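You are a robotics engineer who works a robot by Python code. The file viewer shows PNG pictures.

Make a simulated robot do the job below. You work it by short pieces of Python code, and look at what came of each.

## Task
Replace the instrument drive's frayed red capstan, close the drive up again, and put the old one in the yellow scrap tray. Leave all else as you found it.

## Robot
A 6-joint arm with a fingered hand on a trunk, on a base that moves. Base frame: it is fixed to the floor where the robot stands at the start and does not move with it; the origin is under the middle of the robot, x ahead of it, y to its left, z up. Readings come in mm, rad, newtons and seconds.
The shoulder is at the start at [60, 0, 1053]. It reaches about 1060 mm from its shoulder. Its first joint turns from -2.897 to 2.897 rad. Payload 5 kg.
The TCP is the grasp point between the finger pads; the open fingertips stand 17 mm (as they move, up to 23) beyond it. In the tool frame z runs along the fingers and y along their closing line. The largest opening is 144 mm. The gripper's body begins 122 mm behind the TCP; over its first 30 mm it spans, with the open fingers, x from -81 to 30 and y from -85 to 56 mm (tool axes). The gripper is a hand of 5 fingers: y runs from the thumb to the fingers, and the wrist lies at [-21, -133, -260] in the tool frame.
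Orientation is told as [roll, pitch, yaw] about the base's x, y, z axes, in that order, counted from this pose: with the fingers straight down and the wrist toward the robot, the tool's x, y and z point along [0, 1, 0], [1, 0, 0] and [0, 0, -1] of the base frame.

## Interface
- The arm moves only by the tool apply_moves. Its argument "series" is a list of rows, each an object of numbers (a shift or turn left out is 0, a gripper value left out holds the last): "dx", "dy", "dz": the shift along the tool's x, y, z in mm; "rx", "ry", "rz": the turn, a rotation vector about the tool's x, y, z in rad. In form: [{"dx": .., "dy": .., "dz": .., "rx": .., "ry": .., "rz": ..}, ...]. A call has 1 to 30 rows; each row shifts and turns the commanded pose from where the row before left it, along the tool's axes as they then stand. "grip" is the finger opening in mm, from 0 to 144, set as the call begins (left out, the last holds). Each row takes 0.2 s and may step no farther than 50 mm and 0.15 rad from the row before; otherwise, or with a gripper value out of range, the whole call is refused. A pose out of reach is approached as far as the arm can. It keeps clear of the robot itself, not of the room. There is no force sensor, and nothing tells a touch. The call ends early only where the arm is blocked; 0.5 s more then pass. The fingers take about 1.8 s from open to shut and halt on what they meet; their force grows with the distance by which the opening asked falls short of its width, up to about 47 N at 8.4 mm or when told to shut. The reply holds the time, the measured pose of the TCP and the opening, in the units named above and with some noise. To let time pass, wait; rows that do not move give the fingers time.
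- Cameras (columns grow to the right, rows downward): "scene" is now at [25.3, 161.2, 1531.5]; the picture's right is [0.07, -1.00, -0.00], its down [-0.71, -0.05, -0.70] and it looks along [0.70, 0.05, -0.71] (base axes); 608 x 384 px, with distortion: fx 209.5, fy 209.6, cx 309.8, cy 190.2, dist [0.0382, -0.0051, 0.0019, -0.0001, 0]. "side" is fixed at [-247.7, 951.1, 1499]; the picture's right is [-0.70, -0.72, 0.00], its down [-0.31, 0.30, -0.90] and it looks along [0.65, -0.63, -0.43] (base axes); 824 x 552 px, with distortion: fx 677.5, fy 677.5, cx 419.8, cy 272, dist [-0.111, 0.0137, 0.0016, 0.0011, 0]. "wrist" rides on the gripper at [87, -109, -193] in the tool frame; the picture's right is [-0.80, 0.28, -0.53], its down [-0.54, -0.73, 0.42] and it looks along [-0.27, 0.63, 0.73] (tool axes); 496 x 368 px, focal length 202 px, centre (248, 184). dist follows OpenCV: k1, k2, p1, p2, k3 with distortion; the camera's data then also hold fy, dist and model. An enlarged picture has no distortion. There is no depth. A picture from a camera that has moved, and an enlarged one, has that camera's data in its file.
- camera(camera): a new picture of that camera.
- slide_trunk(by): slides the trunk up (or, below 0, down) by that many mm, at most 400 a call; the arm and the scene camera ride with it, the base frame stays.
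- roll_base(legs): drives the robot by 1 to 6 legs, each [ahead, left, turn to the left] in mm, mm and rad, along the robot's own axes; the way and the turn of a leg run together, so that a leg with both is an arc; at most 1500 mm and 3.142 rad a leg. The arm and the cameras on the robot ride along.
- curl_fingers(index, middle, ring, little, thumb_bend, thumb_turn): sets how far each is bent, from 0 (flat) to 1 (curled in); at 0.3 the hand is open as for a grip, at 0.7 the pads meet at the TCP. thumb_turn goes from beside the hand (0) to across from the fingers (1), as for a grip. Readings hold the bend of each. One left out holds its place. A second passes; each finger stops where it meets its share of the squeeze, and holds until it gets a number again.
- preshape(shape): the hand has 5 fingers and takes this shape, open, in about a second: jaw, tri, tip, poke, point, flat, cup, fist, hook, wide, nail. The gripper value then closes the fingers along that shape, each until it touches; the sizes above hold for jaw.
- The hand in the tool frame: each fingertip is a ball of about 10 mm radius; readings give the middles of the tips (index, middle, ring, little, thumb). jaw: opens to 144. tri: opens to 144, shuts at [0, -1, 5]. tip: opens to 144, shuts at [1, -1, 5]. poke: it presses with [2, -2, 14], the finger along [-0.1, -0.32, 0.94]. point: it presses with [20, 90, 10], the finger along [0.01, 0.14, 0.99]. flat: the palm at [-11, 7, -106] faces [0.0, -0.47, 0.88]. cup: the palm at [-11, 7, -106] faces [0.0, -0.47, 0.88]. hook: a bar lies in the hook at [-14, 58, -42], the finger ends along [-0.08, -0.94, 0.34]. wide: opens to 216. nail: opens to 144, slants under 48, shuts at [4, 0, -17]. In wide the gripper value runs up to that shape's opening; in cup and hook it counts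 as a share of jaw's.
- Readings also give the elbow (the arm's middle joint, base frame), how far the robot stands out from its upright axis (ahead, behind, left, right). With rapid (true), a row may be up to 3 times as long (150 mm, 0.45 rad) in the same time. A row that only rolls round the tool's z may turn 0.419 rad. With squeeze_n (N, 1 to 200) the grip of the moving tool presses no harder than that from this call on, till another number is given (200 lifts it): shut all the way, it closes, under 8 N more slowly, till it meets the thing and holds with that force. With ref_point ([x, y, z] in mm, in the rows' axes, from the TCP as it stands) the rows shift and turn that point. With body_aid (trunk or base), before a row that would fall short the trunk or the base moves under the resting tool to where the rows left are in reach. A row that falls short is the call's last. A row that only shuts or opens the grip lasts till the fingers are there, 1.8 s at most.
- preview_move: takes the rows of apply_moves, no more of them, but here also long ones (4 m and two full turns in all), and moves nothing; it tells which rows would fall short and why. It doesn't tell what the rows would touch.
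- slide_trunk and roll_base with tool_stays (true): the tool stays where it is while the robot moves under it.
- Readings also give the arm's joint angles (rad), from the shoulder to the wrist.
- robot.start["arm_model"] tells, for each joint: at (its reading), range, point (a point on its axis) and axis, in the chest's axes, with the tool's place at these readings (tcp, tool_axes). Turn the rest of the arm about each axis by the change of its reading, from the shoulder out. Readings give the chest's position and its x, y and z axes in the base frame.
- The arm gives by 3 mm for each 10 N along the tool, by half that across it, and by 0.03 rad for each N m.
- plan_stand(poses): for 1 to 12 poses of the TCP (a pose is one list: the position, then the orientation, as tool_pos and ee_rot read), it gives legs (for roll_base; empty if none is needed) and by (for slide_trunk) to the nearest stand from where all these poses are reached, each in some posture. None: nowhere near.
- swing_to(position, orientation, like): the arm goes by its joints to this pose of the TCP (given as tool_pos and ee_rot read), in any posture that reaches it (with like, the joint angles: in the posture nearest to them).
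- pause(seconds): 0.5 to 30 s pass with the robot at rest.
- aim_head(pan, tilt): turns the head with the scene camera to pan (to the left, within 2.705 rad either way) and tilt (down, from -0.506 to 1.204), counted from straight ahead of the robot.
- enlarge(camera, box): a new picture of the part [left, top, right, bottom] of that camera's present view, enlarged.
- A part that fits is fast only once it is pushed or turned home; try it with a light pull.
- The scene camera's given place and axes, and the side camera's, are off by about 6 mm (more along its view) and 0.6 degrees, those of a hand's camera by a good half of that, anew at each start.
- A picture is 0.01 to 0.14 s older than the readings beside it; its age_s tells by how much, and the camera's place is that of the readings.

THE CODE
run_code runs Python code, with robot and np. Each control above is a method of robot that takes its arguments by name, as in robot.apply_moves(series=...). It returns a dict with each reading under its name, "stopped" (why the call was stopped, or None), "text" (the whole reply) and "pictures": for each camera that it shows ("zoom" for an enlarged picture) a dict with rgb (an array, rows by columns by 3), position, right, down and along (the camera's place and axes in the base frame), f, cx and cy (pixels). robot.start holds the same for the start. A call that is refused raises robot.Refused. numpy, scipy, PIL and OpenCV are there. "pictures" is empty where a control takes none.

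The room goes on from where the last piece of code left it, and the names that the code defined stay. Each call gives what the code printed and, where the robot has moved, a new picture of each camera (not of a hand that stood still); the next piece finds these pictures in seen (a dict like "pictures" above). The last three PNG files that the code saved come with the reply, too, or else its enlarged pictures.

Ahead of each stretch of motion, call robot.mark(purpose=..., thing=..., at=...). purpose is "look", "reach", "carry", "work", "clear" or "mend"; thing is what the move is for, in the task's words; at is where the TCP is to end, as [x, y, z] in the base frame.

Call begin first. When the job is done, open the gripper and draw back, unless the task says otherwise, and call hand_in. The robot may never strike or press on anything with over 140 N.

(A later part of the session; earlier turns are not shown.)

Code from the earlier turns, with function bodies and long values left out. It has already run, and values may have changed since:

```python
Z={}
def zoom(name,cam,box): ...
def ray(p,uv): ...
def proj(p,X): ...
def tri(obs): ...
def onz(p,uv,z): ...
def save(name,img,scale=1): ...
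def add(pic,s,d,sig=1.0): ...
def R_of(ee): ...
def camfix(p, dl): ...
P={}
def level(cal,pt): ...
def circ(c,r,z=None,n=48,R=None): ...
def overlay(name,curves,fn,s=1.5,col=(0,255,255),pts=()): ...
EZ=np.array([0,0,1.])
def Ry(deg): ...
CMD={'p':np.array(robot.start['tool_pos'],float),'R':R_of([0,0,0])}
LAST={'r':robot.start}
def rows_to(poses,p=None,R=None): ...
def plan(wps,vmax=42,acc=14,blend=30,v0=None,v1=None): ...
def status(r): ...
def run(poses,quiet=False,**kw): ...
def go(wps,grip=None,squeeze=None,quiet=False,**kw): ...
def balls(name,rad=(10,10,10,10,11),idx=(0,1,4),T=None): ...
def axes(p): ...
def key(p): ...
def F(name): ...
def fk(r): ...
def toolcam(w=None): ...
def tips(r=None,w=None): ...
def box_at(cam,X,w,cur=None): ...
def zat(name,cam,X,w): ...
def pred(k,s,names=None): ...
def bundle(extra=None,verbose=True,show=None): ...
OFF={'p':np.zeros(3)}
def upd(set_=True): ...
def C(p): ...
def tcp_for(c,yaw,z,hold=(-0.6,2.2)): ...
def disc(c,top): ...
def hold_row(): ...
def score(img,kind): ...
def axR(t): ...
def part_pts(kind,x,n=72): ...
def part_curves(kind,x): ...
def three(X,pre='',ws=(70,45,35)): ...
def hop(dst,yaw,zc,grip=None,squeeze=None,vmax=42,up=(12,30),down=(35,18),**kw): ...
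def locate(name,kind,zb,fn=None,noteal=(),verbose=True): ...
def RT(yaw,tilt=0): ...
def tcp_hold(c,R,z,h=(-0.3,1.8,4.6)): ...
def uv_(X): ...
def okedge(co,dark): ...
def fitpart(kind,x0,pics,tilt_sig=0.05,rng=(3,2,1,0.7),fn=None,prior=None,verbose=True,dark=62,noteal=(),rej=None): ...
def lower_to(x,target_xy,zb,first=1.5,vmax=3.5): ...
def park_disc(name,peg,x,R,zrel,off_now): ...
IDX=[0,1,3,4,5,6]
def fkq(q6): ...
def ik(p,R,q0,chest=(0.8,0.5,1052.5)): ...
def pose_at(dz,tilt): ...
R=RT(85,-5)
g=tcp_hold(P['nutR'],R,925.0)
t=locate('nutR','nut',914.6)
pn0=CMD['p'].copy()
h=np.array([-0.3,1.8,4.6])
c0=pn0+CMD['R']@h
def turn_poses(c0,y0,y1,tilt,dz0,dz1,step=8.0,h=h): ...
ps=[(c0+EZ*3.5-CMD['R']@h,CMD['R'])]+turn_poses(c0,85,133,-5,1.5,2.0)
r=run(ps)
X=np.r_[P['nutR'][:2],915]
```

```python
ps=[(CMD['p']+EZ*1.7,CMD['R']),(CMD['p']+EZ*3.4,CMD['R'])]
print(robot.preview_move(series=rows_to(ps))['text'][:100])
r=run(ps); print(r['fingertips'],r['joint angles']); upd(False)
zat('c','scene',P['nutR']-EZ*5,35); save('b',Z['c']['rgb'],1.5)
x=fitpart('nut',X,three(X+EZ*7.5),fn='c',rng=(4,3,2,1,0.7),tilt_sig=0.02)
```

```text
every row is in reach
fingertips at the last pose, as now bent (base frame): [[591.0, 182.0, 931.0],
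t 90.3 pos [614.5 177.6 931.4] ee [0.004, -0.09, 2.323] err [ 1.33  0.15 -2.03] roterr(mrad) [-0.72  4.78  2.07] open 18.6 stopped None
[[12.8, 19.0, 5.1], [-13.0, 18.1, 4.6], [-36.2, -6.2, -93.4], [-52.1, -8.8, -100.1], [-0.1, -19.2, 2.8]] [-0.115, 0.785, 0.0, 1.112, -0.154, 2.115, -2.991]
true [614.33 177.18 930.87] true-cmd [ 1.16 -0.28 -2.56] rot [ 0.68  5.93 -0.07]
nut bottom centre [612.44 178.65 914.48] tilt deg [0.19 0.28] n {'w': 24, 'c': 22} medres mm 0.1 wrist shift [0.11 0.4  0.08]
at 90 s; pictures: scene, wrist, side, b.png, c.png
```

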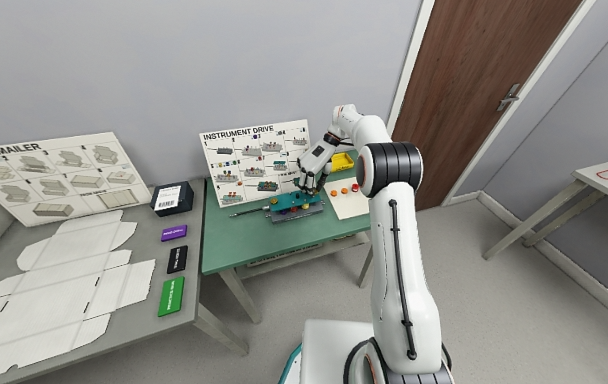

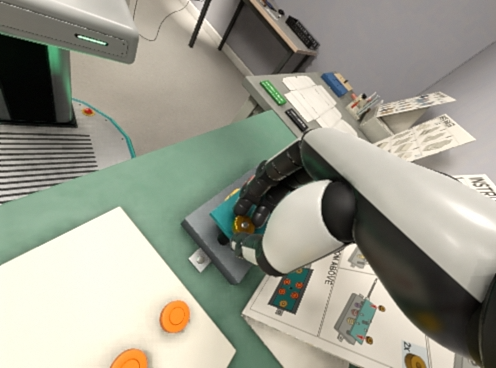

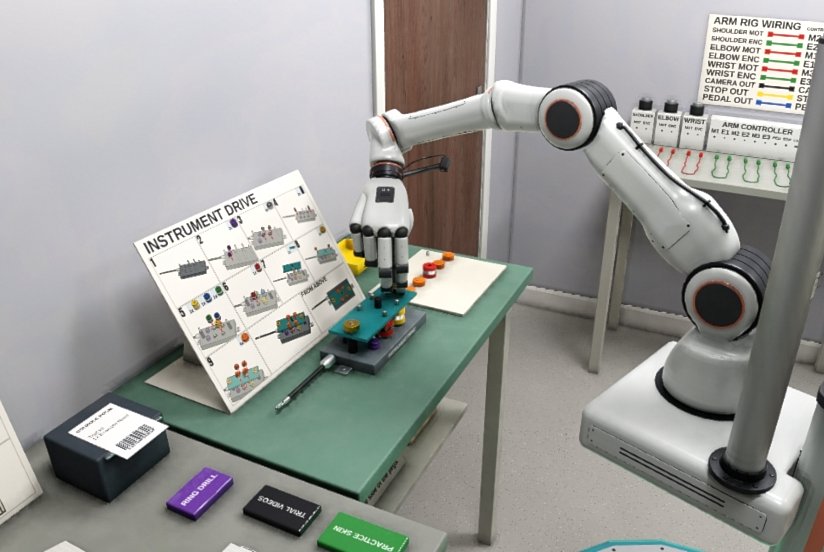

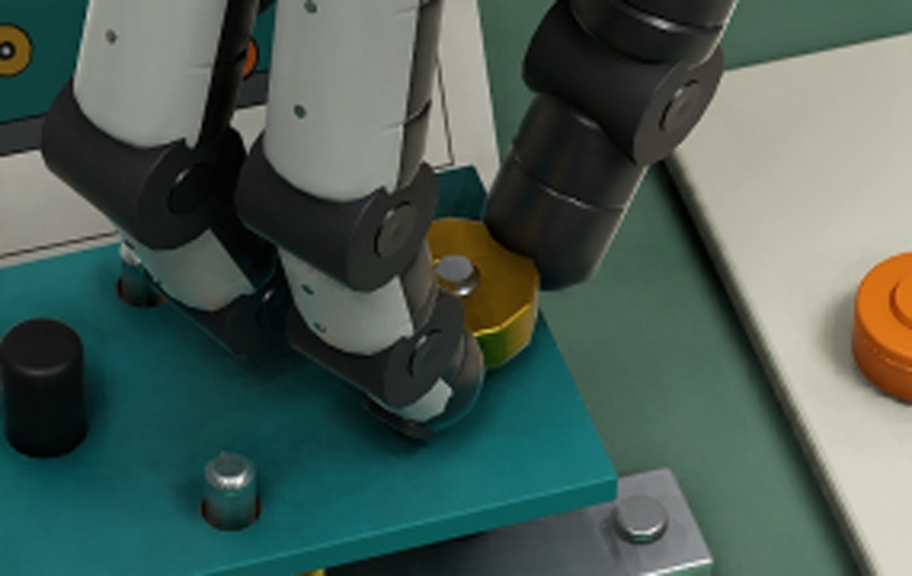

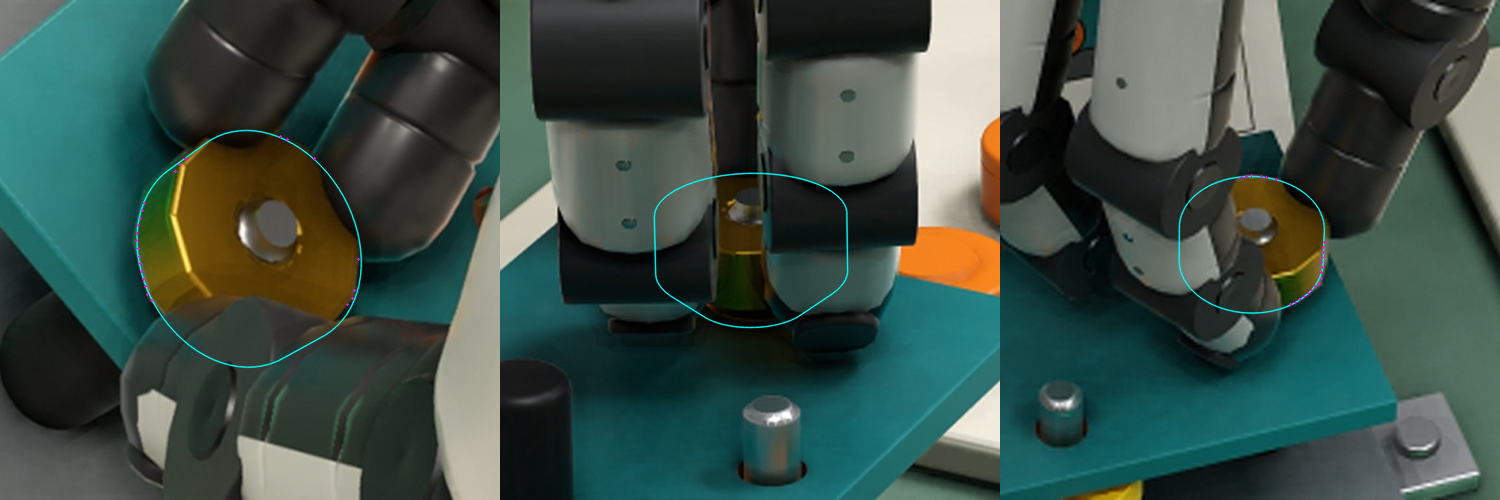

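```python
def sweep_ik(c,yaws,tilt=0,q=None):
    q=np.array(LAST['r']['joint angles'])[IDX] if q is None else q; out=[]
    for yw in yaws:
        R=RT(yw,tilt); q,e=ik(c-R@h,R,q); out.append(np.r_[yw,q,e])
    return np.array(out)
OFF['p']=np.array([0.7,-1.4,1.2])
cR=C(np.r_[P['nutR'][:2],927.2])
print(sweep_ik(cR,np.arange(130,-71,-20)))
ps=turn_poses(cR,133,-50,(-3,0),3.5,1.5,step=8.4)+turn_poses(cR,-50,-50.01,0,0,0)
print(len(ps),robot.preview_move(series=rows_to(ps))['text'][:100])
```

```text
[[130.    -0.13   0.71   1.21  -0.1    1.95  -2.86   0.  ]
 [110.    -0.09   0.59   1.4    0.14   1.65  -2.52   0.  ]
 [ 90.    -0.08   0.47   1.6    0.34   1.34  -2.21   0.  ]
 [ 70.    -0.08   0.34   1.78   0.51   1.03  -1.89   0.  ]
 [ 50.    -0.13   0.24   1.92   0.59   0.72  -1.5    0.  ]
 [ 30.    -0.21   0.16   2.02   0.42   0.44  -0.87   0.  ]
 [ 10.    -0.31   0.13   2.06  -0.35   0.37   0.26   0.  ]
 [-10.    -0.41   0.16   2.03  -0.9    0.6    1.01   0.  ]
 [-30.    -0.49   0.23   1.93  -1.05   0.91   1.32   0.  ]
 [-50.    -0.54   0.33   1.79  -1.1    1.23   1.48   0.  ]
 [-70.    -0.55   0.46   1.62  -1.11   1.53   1.58   0.  ]]
25 every row is in reach
fingertips at the last pose, as now bent (base frame): [[633.0, 174.0, 927.0],
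at 90 s; pictures: scene, wrist, side
```

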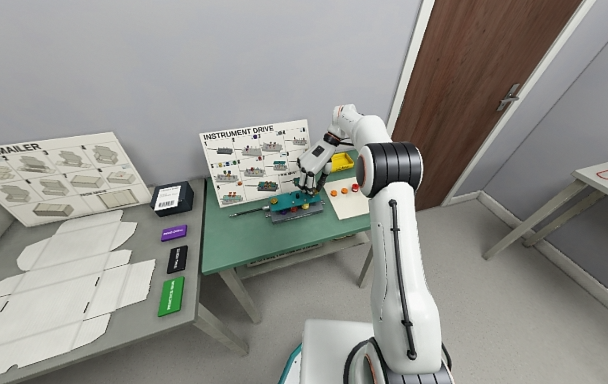

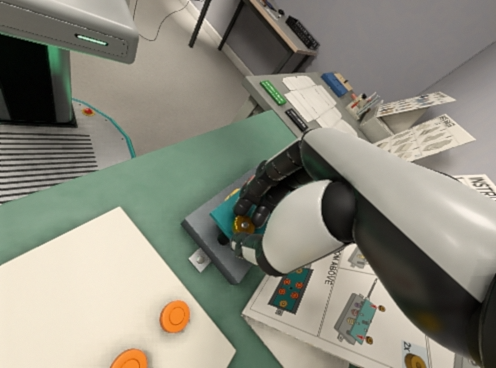

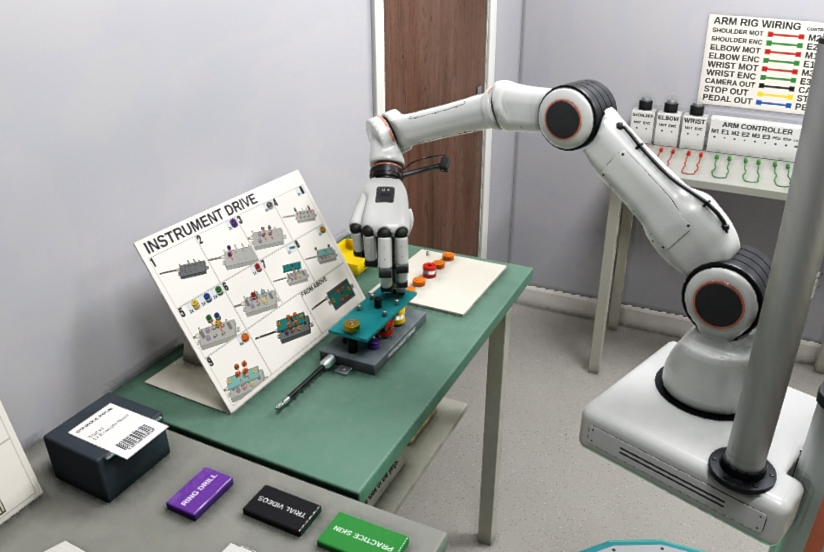

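```python
robot.mark(purpose='work',thing='unscrew the right gold nut (wind back for the next stroke)',at=[float(a) for a in cR+EZ*4.6])
r=run(hold_row(),grip=37,squeeze_n=18)
ps=turn_poses(cR,133,-50,(-4,0),3.5,2.0,step=8.3); ps.append((cR-RT(-50)@h,RT(-50)))
r=run(ps); print(r['fingertips'],r['joint angles'])
t=locate('nutR','nut',914.6,fn='a'); print(np.r_[P['nutR'][:2],927.2]-RT(-50)@h)
zat('s','side',P['nutR']-EZ*5,40); save('b',Z['s']['rgb'],1.2)
```

```text
t 91.8 pos [613.  176.1 934.4] ee [0.004, -0.09, 2.319] err [-0.17 -1.35  0.97] roterr(mrad) [-0.71  4.78 -1.93] open 39.6 stopped None
t 97.4 pos [611.5 180.3 932.7] ee [-0.002, -0.003, -0.87] err [ 1.04 -0.33  2.1 ] roterr(mrad) [-3.58 -0.4   2.66] open 39.7 stopped None
[[12.3, 28.3, 5.4], [-13.2, 29.5, 5.5], [-34.9, -10.3, -79.6], [-50.6, -11.4, -87.1], [0.1, -31.2, 3.3]] [-0.541, 0.333, 0.0, 1.789, -1.098, 1.232, 1.473]
nut bottom centre [612.2  177.35 913.78] tilt deg [ 0.02 -0.  ] n {'w': 57} medres mm 0.18 wrist shift [0. 0. 0.]
tcp by camera data [611.34 181.82 932.14] by landmark [611.23 182.13 932.96] minus cmd [0.76 1.5  2.36]
[611.16 179.23 931.8 ]
at 97 s; pictures: scene, wrist, side, a.png, b.png
```

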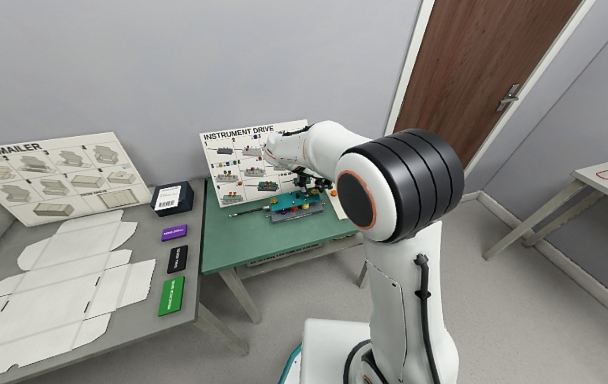

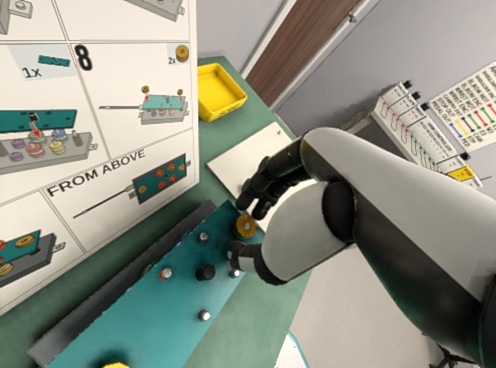

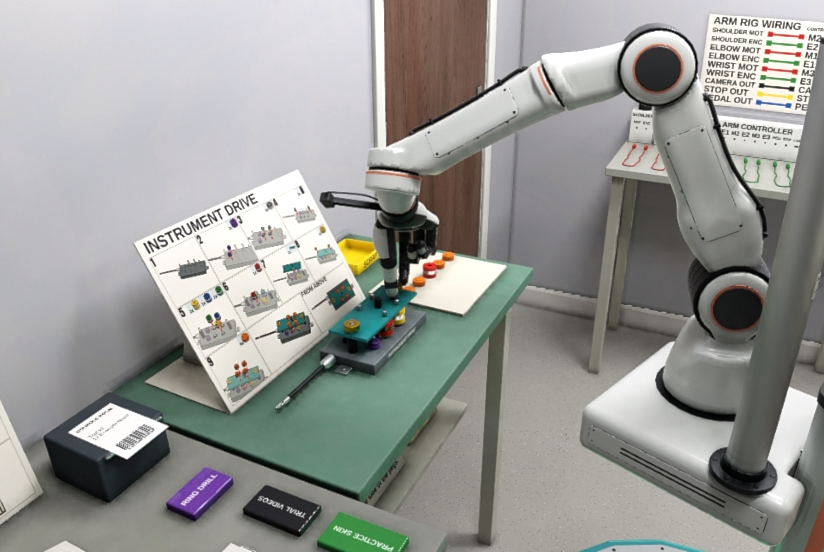

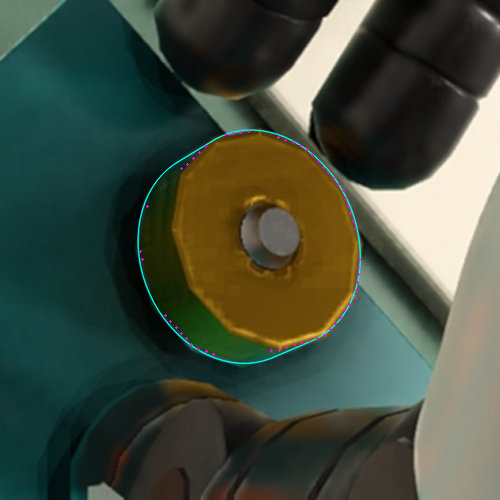

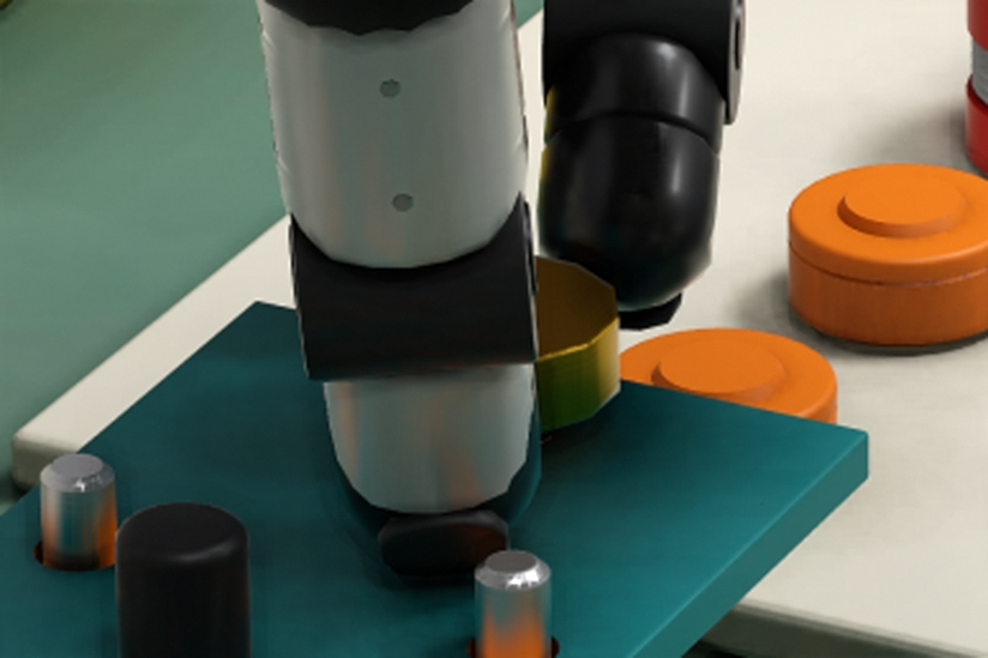

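```python
def off_yaw(yw): return np.array([0.7,np.interp(yw,[-50,0],[0.6,-1.2]),1.5])
def screw_poses(cxy,z0,z1,y0,y1,tilt=0,step=6.2):
    out=[]
    for p,R in turn_poses(np.r_[cxy[:2],z0],y0,y1,tilt,0,z1-z0,step=step):
        yw=np.degrees(np.arctan2(R[1,1],R[0,1])); out.append((p-off_yaw(yw),R))
    return out
def at_nut(cxy,z,yw,tilt=0):
    R=RT(yw,tilt); return (np.r_[cxy[:2],z]-R@h-off_yaw(yw),R)
r=run([at_nut(P['nutR'],926.8,-50)])
r=run(hold_row()*2,grip=0,squeeze_n=18); print(r['fingertips'])
zat('w0','wrist',P['nutR']-EZ*5,70)
ps=screw_poses(P['nutR'],926.8,927.2,-50,120,step=6.2)
robot.mark(purpose='work',thing='unscrew the right gold nut',at=[float(a) for a in ps[-1][0]])
r=run(ps); print(r['fingertips']); upd(False)
X=np.r_[P['nutR'][:2],915]
x=fitpart('nut',X,three(X+EZ*7.5),fn='c',rng=(4,3,2,1,0.7),tilt_sig=0.02)
save('a',np.hstack([Z['w0']['rgb'],Z['w']['rgb']]),1.3)
zat('c','scene',P['nutR']-EZ*5,35); save('b',Z['c']['rgb'],1.5)
```

```text
t 98.1 pos [611.3 179.9 931.4] ee [-0.002, -0.001, -0.868] err [0.84 1.27 1.5 ] roterr(mrad) [-2.05  0.88  4.66] open 39.6 stopped None
t 99.6 pos [610.8 179.9 931.4] ee [-0.001, 0.002, -0.867] err [0.34 1.27 1.5 ] roterr(mrad) [0.88 2.05 5.67] open 20.8 stopped None
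[[12.1, 18.5, 5.5], [-13.0, 19.2, 5.3], [-34.8, -9.5, -83.5], [-50.8, -9.9, -93.9], [0.6, -21.0, 3.6]]
t 105.8 pos [612.4 177.4 932. ] ee [0.0, -0.007, 2.098] err [0.37 0.25 1.7 ] roterr(mrad) [6.06 3.51 3.6 ] open 18.5 stopped None
[[13.5, 17.7, 5.0], [-12.7, 18.3, 5.9], [-36.0, -5.9, -93.1], [-53.0, -7.5, -100.7], [-0.3, -19.6, 4.1]]
true [614.33 177.54 931.12] true-cmd [2.3  0.38 0.82] rot [8.33 1.83 1.89]
nut bottom centre [612.05 178.01 915.37] tilt deg [-2.22  0.67] n {'w': 20, 's': 5, 'c': 37} medres mm 0.09 wrist shift [0.72 0.32 0.18]
at 106 s; pictures: scene, wrist, side, c.png, a.png, b.png
```

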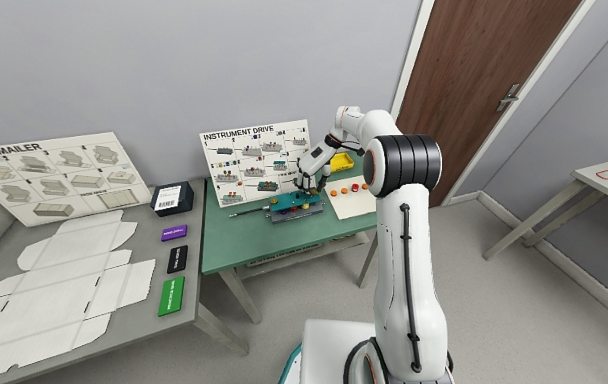

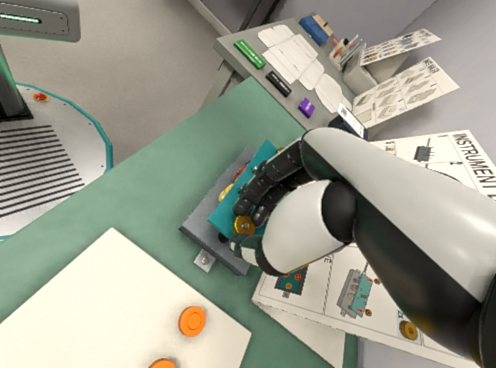

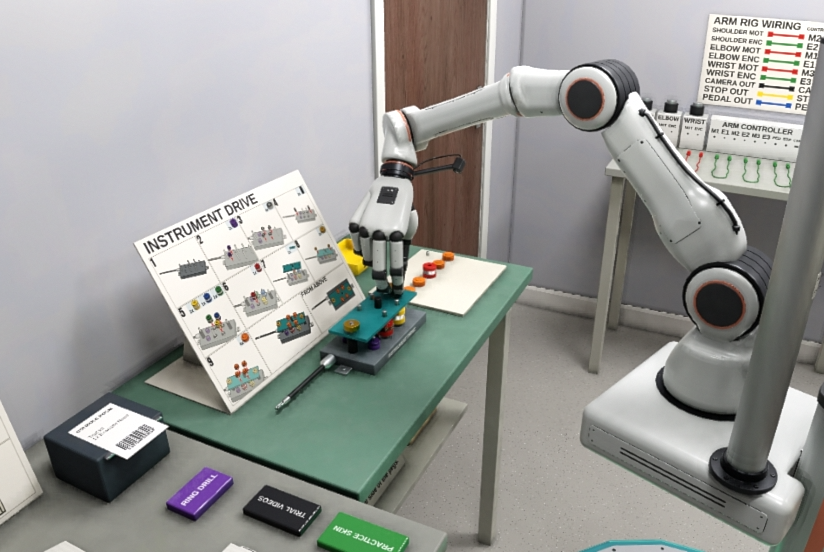

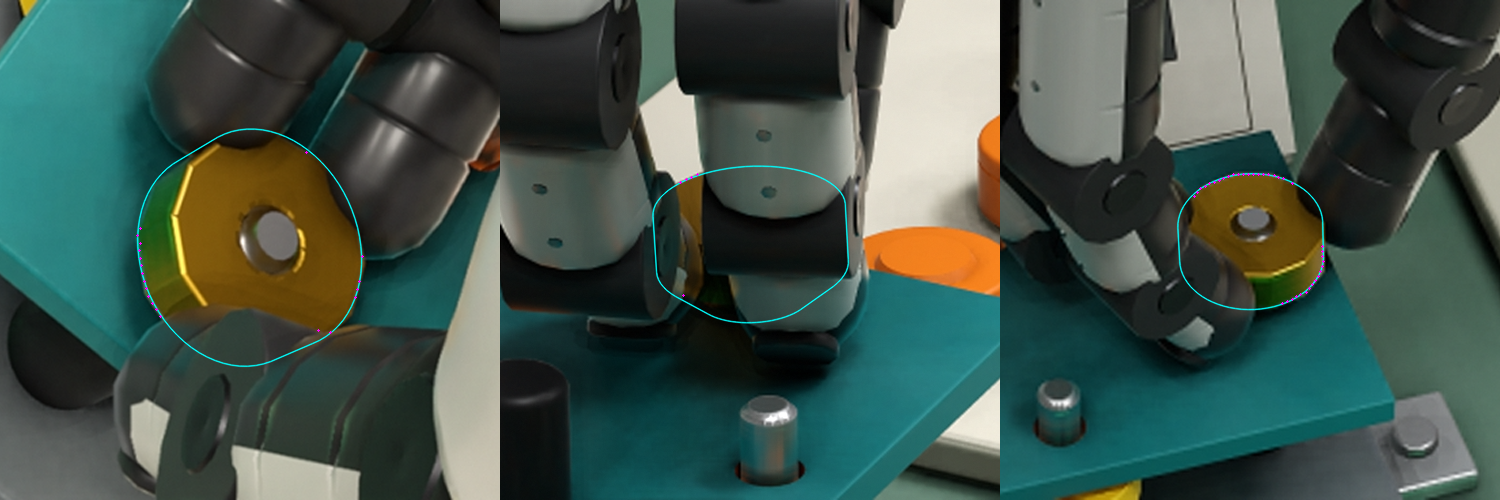

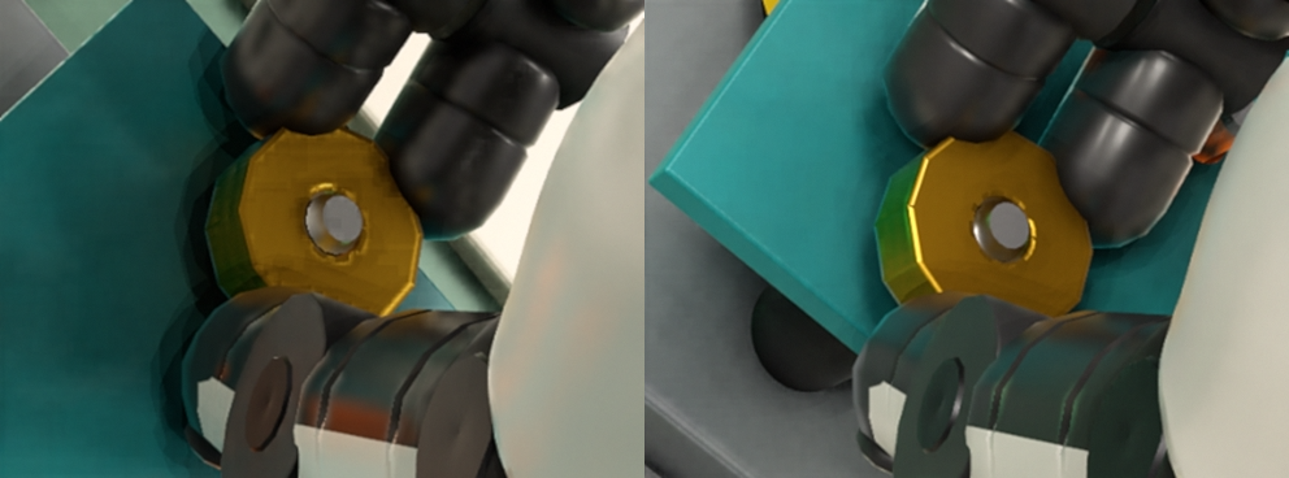

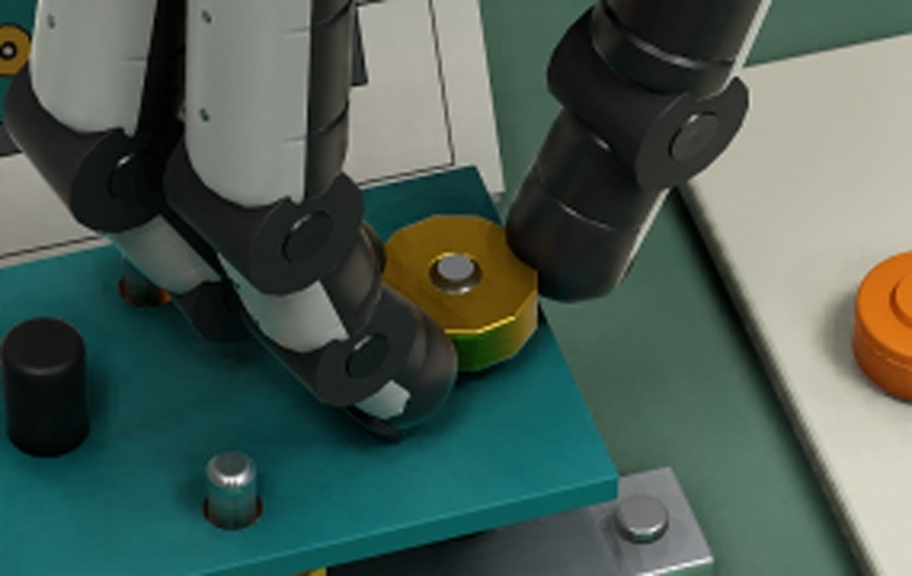

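```python
r=run([(CMD['p']+EZ*1.4,CMD['R']),(CMD['p']+EZ*2.8,CMD['R'])]); print(r['fingertips']); upd(False)
X=np.r_[P['nutR'][:2],916.5]
x=fitpart('nut',X,three(X+EZ*6),fn='c',rng=(3,2,1,0.7),tilt_sig=0.02)
```

```text
t 106.4 pos [613.1 177.3 931.8] ee [0.001, -0.003, 2.097] err [ 1.07  0.15 -1.3 ] roterr(mrad) [2.09 2.37 2.61] open 18.3 stopped None
[[13.5, 17.7, 5.0], [-11.9, 17.9, 5.9], [-36.0, -5.9, -93.1], [-53.0, -7.5, -100.7], [-0.3, -19.6, 4.1]]
true [613.58 176.59 932.47] true-cmd [ 1.55 -0.56 -0.63] rot [4.49 2.46 1.38]
nut bottom centre [612.28 177.96 915.2 ] tilt deg [-1.99  0.67] n {'w': 21, 's': 5, 'c': 33} medres mm 0.08 wrist shift [0.49 0.34 0.11]
at 106 s; pictures: scene, wrist, side, c.png
```

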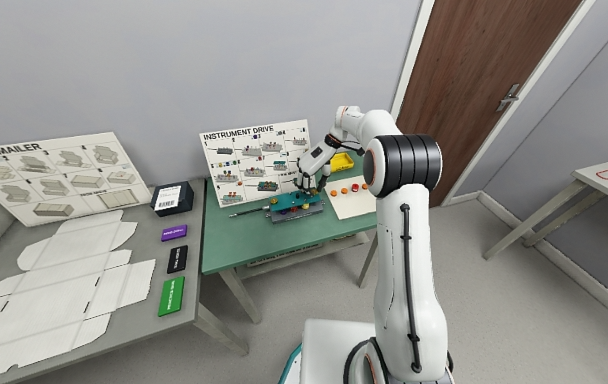

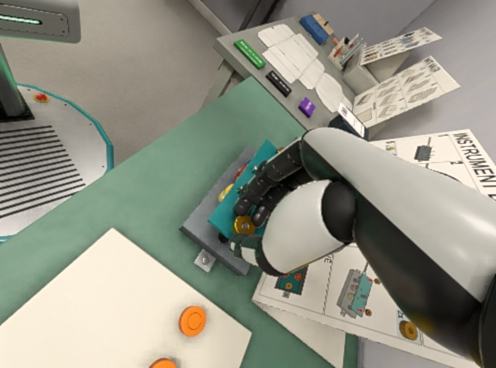

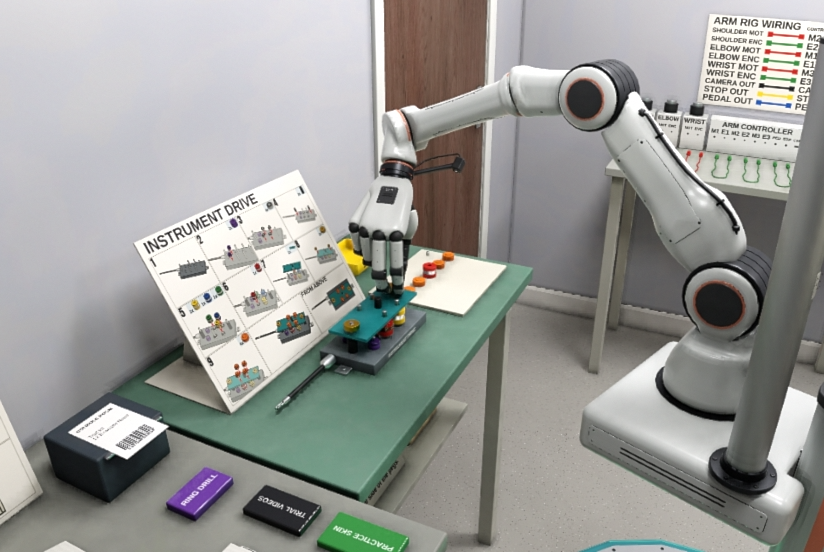

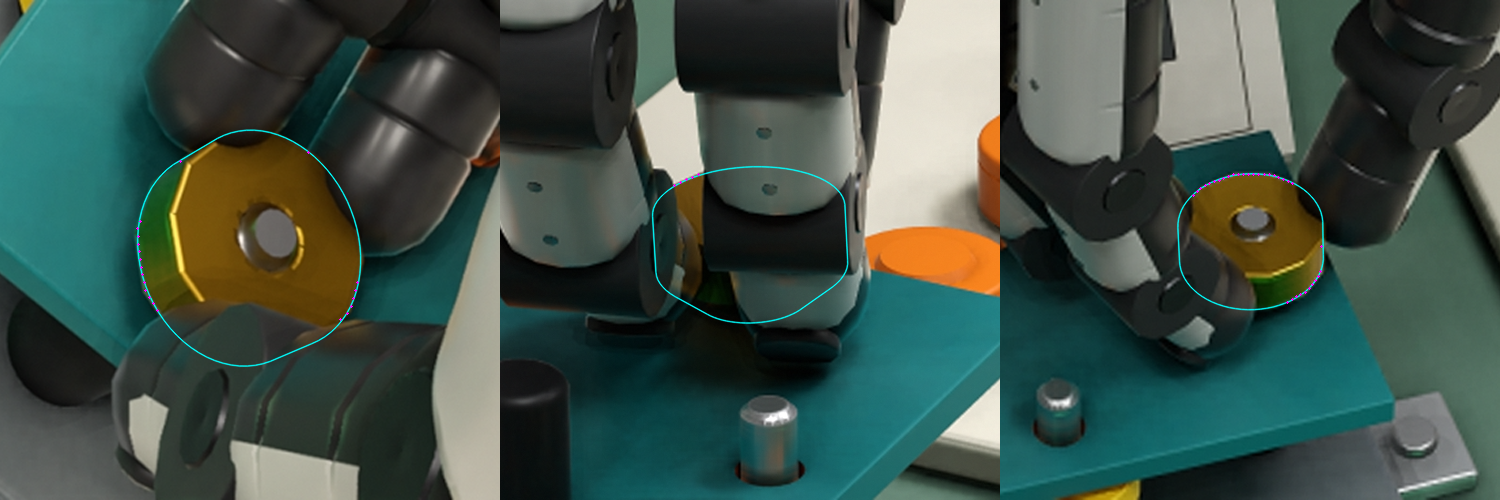

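```python
def cur_yaw(): R=CMD['R']; return np.degrees(np.arctan2(R[1,1],R[0,1]))
def wind(cxy,z,y1,name,sq=18):
    robot.mark(purpose='work',thing=name+' (wind back for the next stroke)',at=[float(a) for a in at_nut(cxy,z,y1)[0]])
    r=run(hold_row(),grip=36,squeeze_n=sq,quiet=True)
    zc=(CMD['p']+CMD['R']@h+off_yaw(cur_yaw()))[2]
    ps=screw_poses(cxy,max(zc,z+2),z+2,cur_yaw(),y1,step=8.3)
    ps[-2]=(ps[-2][0]-EZ*0.8,ps[-2][1]); ps[-1]=at_nut(cxy,z,y1)
    return run(ps)
def stroke(cxy,z,y1,name,dz,pull=0,sq=18,step=6.6):
    r=run(hold_row()*2,grip=0,squeeze_n=sq); print(r['fingertips'])
    zat('w0','wrist',np.r_[cxy[:2],926],70)
    ps=screw_poses(cxy,z,z+dz,cur_yaw(),y1,step=step)
    if pull: ps[-1]=(ps[-1][0]+EZ*pull/2,ps[-1][1]); ps.append((ps[-1][0]+EZ*pull/2,ps[-1][1]))
    robot.mark(purpose='work',thing=name,at=[float(a) for a in ps[-1][0]])
    r=run(ps); print(r['fingertips']); return r
wind(P['nutR'],926.9,-62,'unscrew the right gold nut')
t=locate('nutR','nut',915.3,verbose=False)
r=stroke(P['nutR'],926.9,120,'unscrew the right gold nut',0.7,pull=2.8)
X=np.r_[P['nutR'][:2],917]
x=fitpart('nut',X,three(X+EZ*6),fn='c',rng=(3,2,1,0.7),tilt_sig=0.02)
save('a',np.hstack([Z['w0']['rgb'],Z['w']['rgb']]),1.3)
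```

```text
t 113.4 pos [611.3 180.3 932.5] ee [-0.001, -0.002, -1.086] err [0.49 1.51 2.5 ] roterr(mrad) [-2.24 -0.05 -3.9 ] open 37.2 stopped None
tcp by camera data [610.73 180.56 931.27] by landmark [610.92 179.98 931.93] minus cmd [0.11 1.19 1.93]
t 114.9 pos [611.6 179.8 932.5] ee [0.0, -0.005, -1.082] err [0.79 1.01 2.5 ] roterr(mrad) [-4.41 -2.35  0.1 ] open 18.6 stopped None
[[11.7, 18.1, 6.6], [-13.2, 18.0, 4.0], [-34.9, -9.7, -83.2], [-51.1, -9.8, -93.0], [0.2, -19.6, 4.2]]
t 121.4 pos [613.9 178.  931.4] ee [0.003, 0.0, 2.093] err [ 1.87  0.85 -2.1 ] roterr(mrad) [-1.5  2.6 -1.4] open 17.9 stopped None
[[12.5, 17.1, 5.3], [-13.6, 16.7, 5.0], [-35.6, -4.6, -92.6], [-53.2, -8.0, -100.2], [1.2, -20.8, 4.1]]
nut bottom centre [612.58 177.91 915.65] tilt deg [-2.1   0.26] n {'w': 21, 's': 6, 'c': 34} medres mm 0.1 wrist shift [0.47 0.33 0.07]
at 121 s; pictures: scene, wrist, side, c.png, a.png
```

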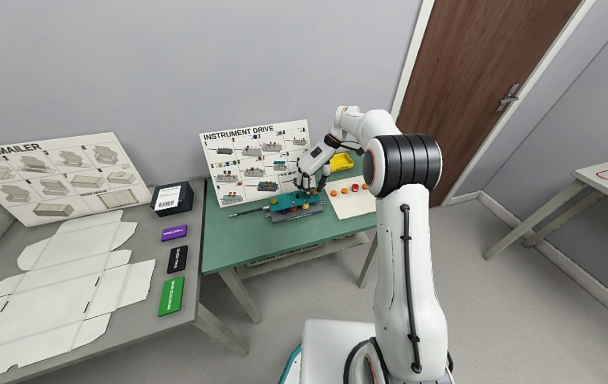

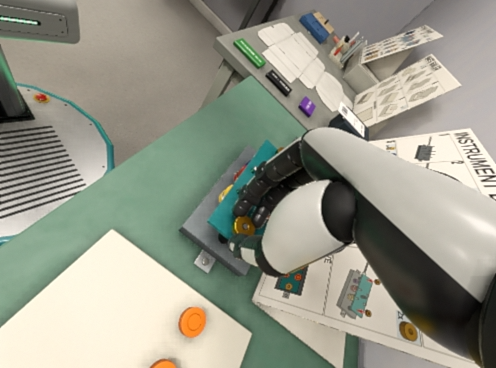

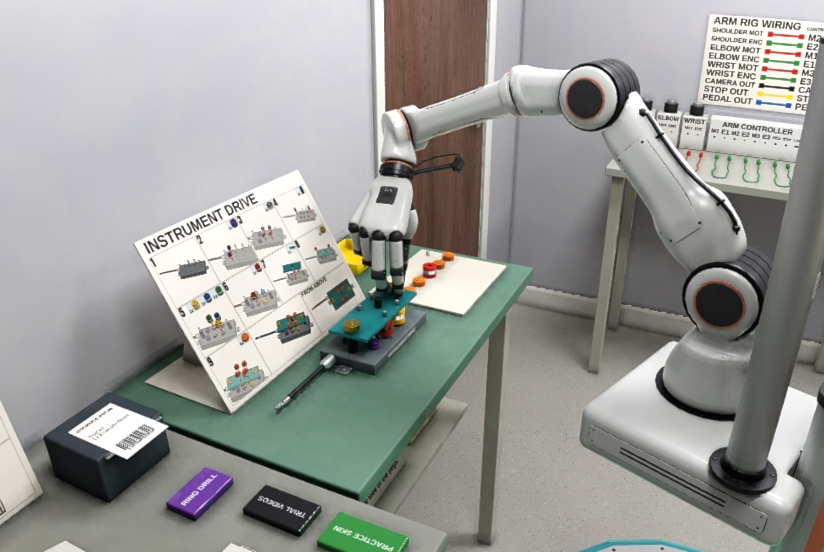

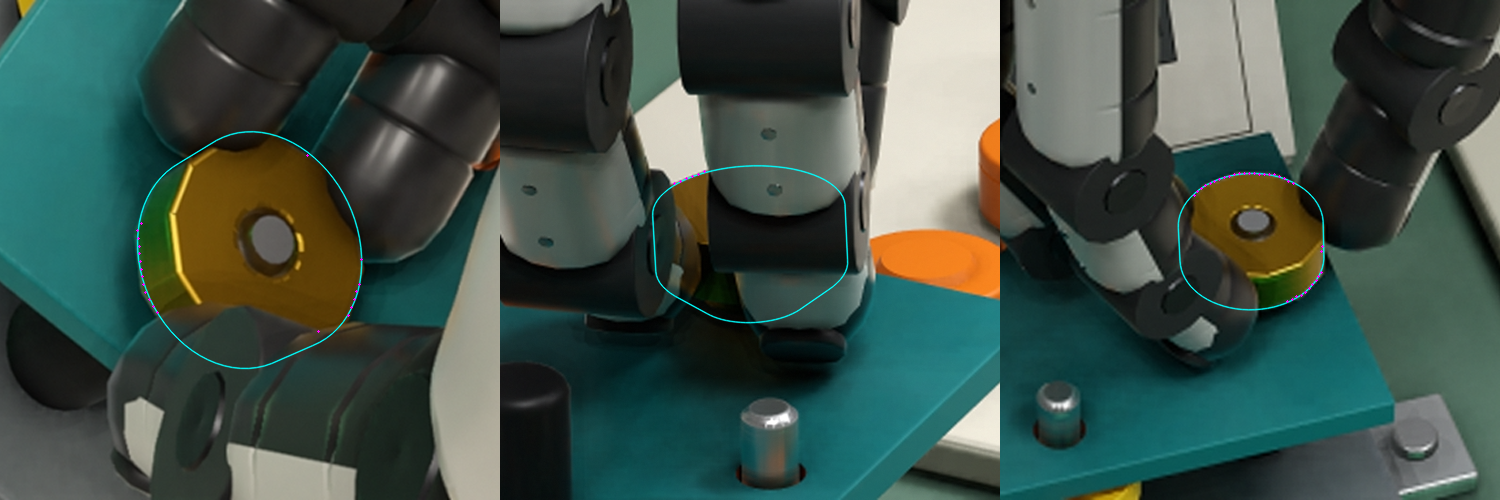

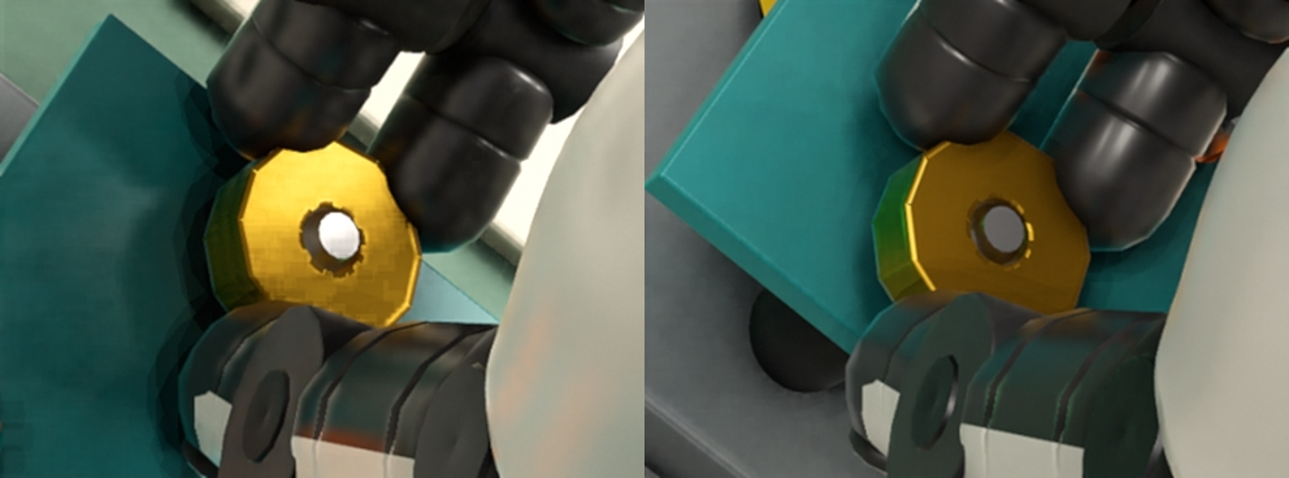

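```python
TURN={'nutR':45+170+182}
def nut_h(name,z,fn=None):
    X=np.r_[P[name][:2],z]
    x=fitpart('nut',X,three(np.r_[P[name][:2],923.5]),fn=fn,rng=(3,2,1,0.7),tilt_sig=0.005,prior=np.array([.25,.25,20])); return x
def unscrew(name,label,zn,n,y0=-72,y1=124):
    for k in range(n):
        z=926.9+max(0,zn-915.3)*0.6
        wind(P[name],z,y0,label)
        r=stroke(P[name],z,y1,label,0.7,pull=2.8); TURN[name]=TURN.get(name,0)+y1-y0
        x=nut_h(name,zn+1.5,fn='abc'[k%3]); e=r['tool_pos'][2]-CMD['p'][2]
        print('turned',TURN[name],'rise',x[2]-zn,'z err',e)
        if x[2]-zn>2.0 or e>0.2 or not 15<r['opening']<23: return x,True
        zn=zn+(y1-y0)/360*1.25
    return x,False
x=nut_h('nutR',916)
x,free=unscrew('nutR','unscrew the right gold nut',916.0,2); print(free)
```

```text
nut bottom centre [612.3  178.12 915.91] tilt deg [-0.35  0.17] n {'w': 20, 's': 7, 'c': 34} medres mm 0.09 wrist shift [0.56 0.35 0.05]
t 128.5 pos [613.3 179.7 931.5] ee [-0.007, -0.002, -1.259] err [2.18 0.83 1.08] roterr(mrad) [-4.06  6.04 -2.37] open 36.2 stopped None
t 130.2 pos [613.3 179.5 931.5] ee [-0.006, -0.004, -1.261] err [2.18 0.63 1.08] roterr(mrad) [-5.65  4.48 -4.37] open 20.7 stopped None
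[[12.8, 18.5, 4.6], [-12.2, 20.0, 5.7], [-34.9, -9.8, -87.5], [-51.1, -9.5, -95.8], [-0.3, -21.7, 3.3]]
t 136.6 pos [612.6 176.8 932.8] ee [-0.003, 0.0, 2.105] err [ 0.54 -0.37  1.69] roterr(mrad) [ 1.54 -2.58 -6.9 ] open 18.9 stopped None
t 137.2 pos [613.4 176.6 934. ] ee [-0.001, -0.004, 2.157] err [ 1.25 -0.6   0.08] roterr(mrad) [ 3.88  1.39 -7.21] open 18.1 stopped None
[[12.9, 17.5, 5.4], [-13.2, 18.0, 4.8], [-36.6, -5.9, -92.9], [-53.1, -7.4, -99.6], [-0.3, -21.7, 3.3]]
nut bottom centre [612.25 178.14 916.56] tilt deg [-0.33  0.13] n {'w': 23, 's': 4, 'c': 36} medres mm 0.16 wrist shift [ 0.28 -0.18 -0.39]
turned 593 rise 0.5633355590442761 z err 0.07999999999992724
t 144.5 pos [610.9 182.1 933.1] ee [-0.005, 0.0, -1.264] err [-0.22  3.23  2.27] roterr(mrad) [-1.53  4.76 -7.36] open 35.9 stopped None
t 146.2 pos [611.7 182.7 931.8] ee [-0.007, -0.002, -1.261] err [0.58 3.83 0.97] roterr(mrad) [-4.05  6.05 -4.37] open 21.3 stopped None
[[13.5, 20.3, 5.1], [-11.8, 22.3, 4.2], [-35.3, -8.6, -87.2], [-50.5, -9.9, -96.9], [0.6, -18.5, 3.6]]
t 152.7 pos [613.3 176.3 933.1] ee [-0.003, 0.001, 2.104] err [ 1.24 -0.87  1.58] roterr(mrad) [ 0.68 -3.09 -7.9 ] open 17.5 stopped None
t 153.5 pos [613.4 176.3 933.6] ee [-0.003, 0.002, 2.161] err [ 1.25 -0.9  -0.73] roterr(mrad) [ 0.01 -3.61 -3.21] open 17.6 stopped None
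[[13.2, 18.9, 5.5], [-11.7, 19.9, 4.9], [-36.6, -7.2, -93.0], [-52.5, -7.8, -100.3], [2.0, -19.5, 3.9]]
nut bottom centre [611.9  178.05 917.49] tilt deg [-0.39  0.13] n {'w': 23, 's': 9, 'c': 36} medres mm 0.11 wrist shift [-0.09  0.1  -0.35]
turned 789 rise 0.8069291723135166 z err -0.728333333333353
False
at 153 s; pictures: scene, wrist, side, a.png, b.png
```

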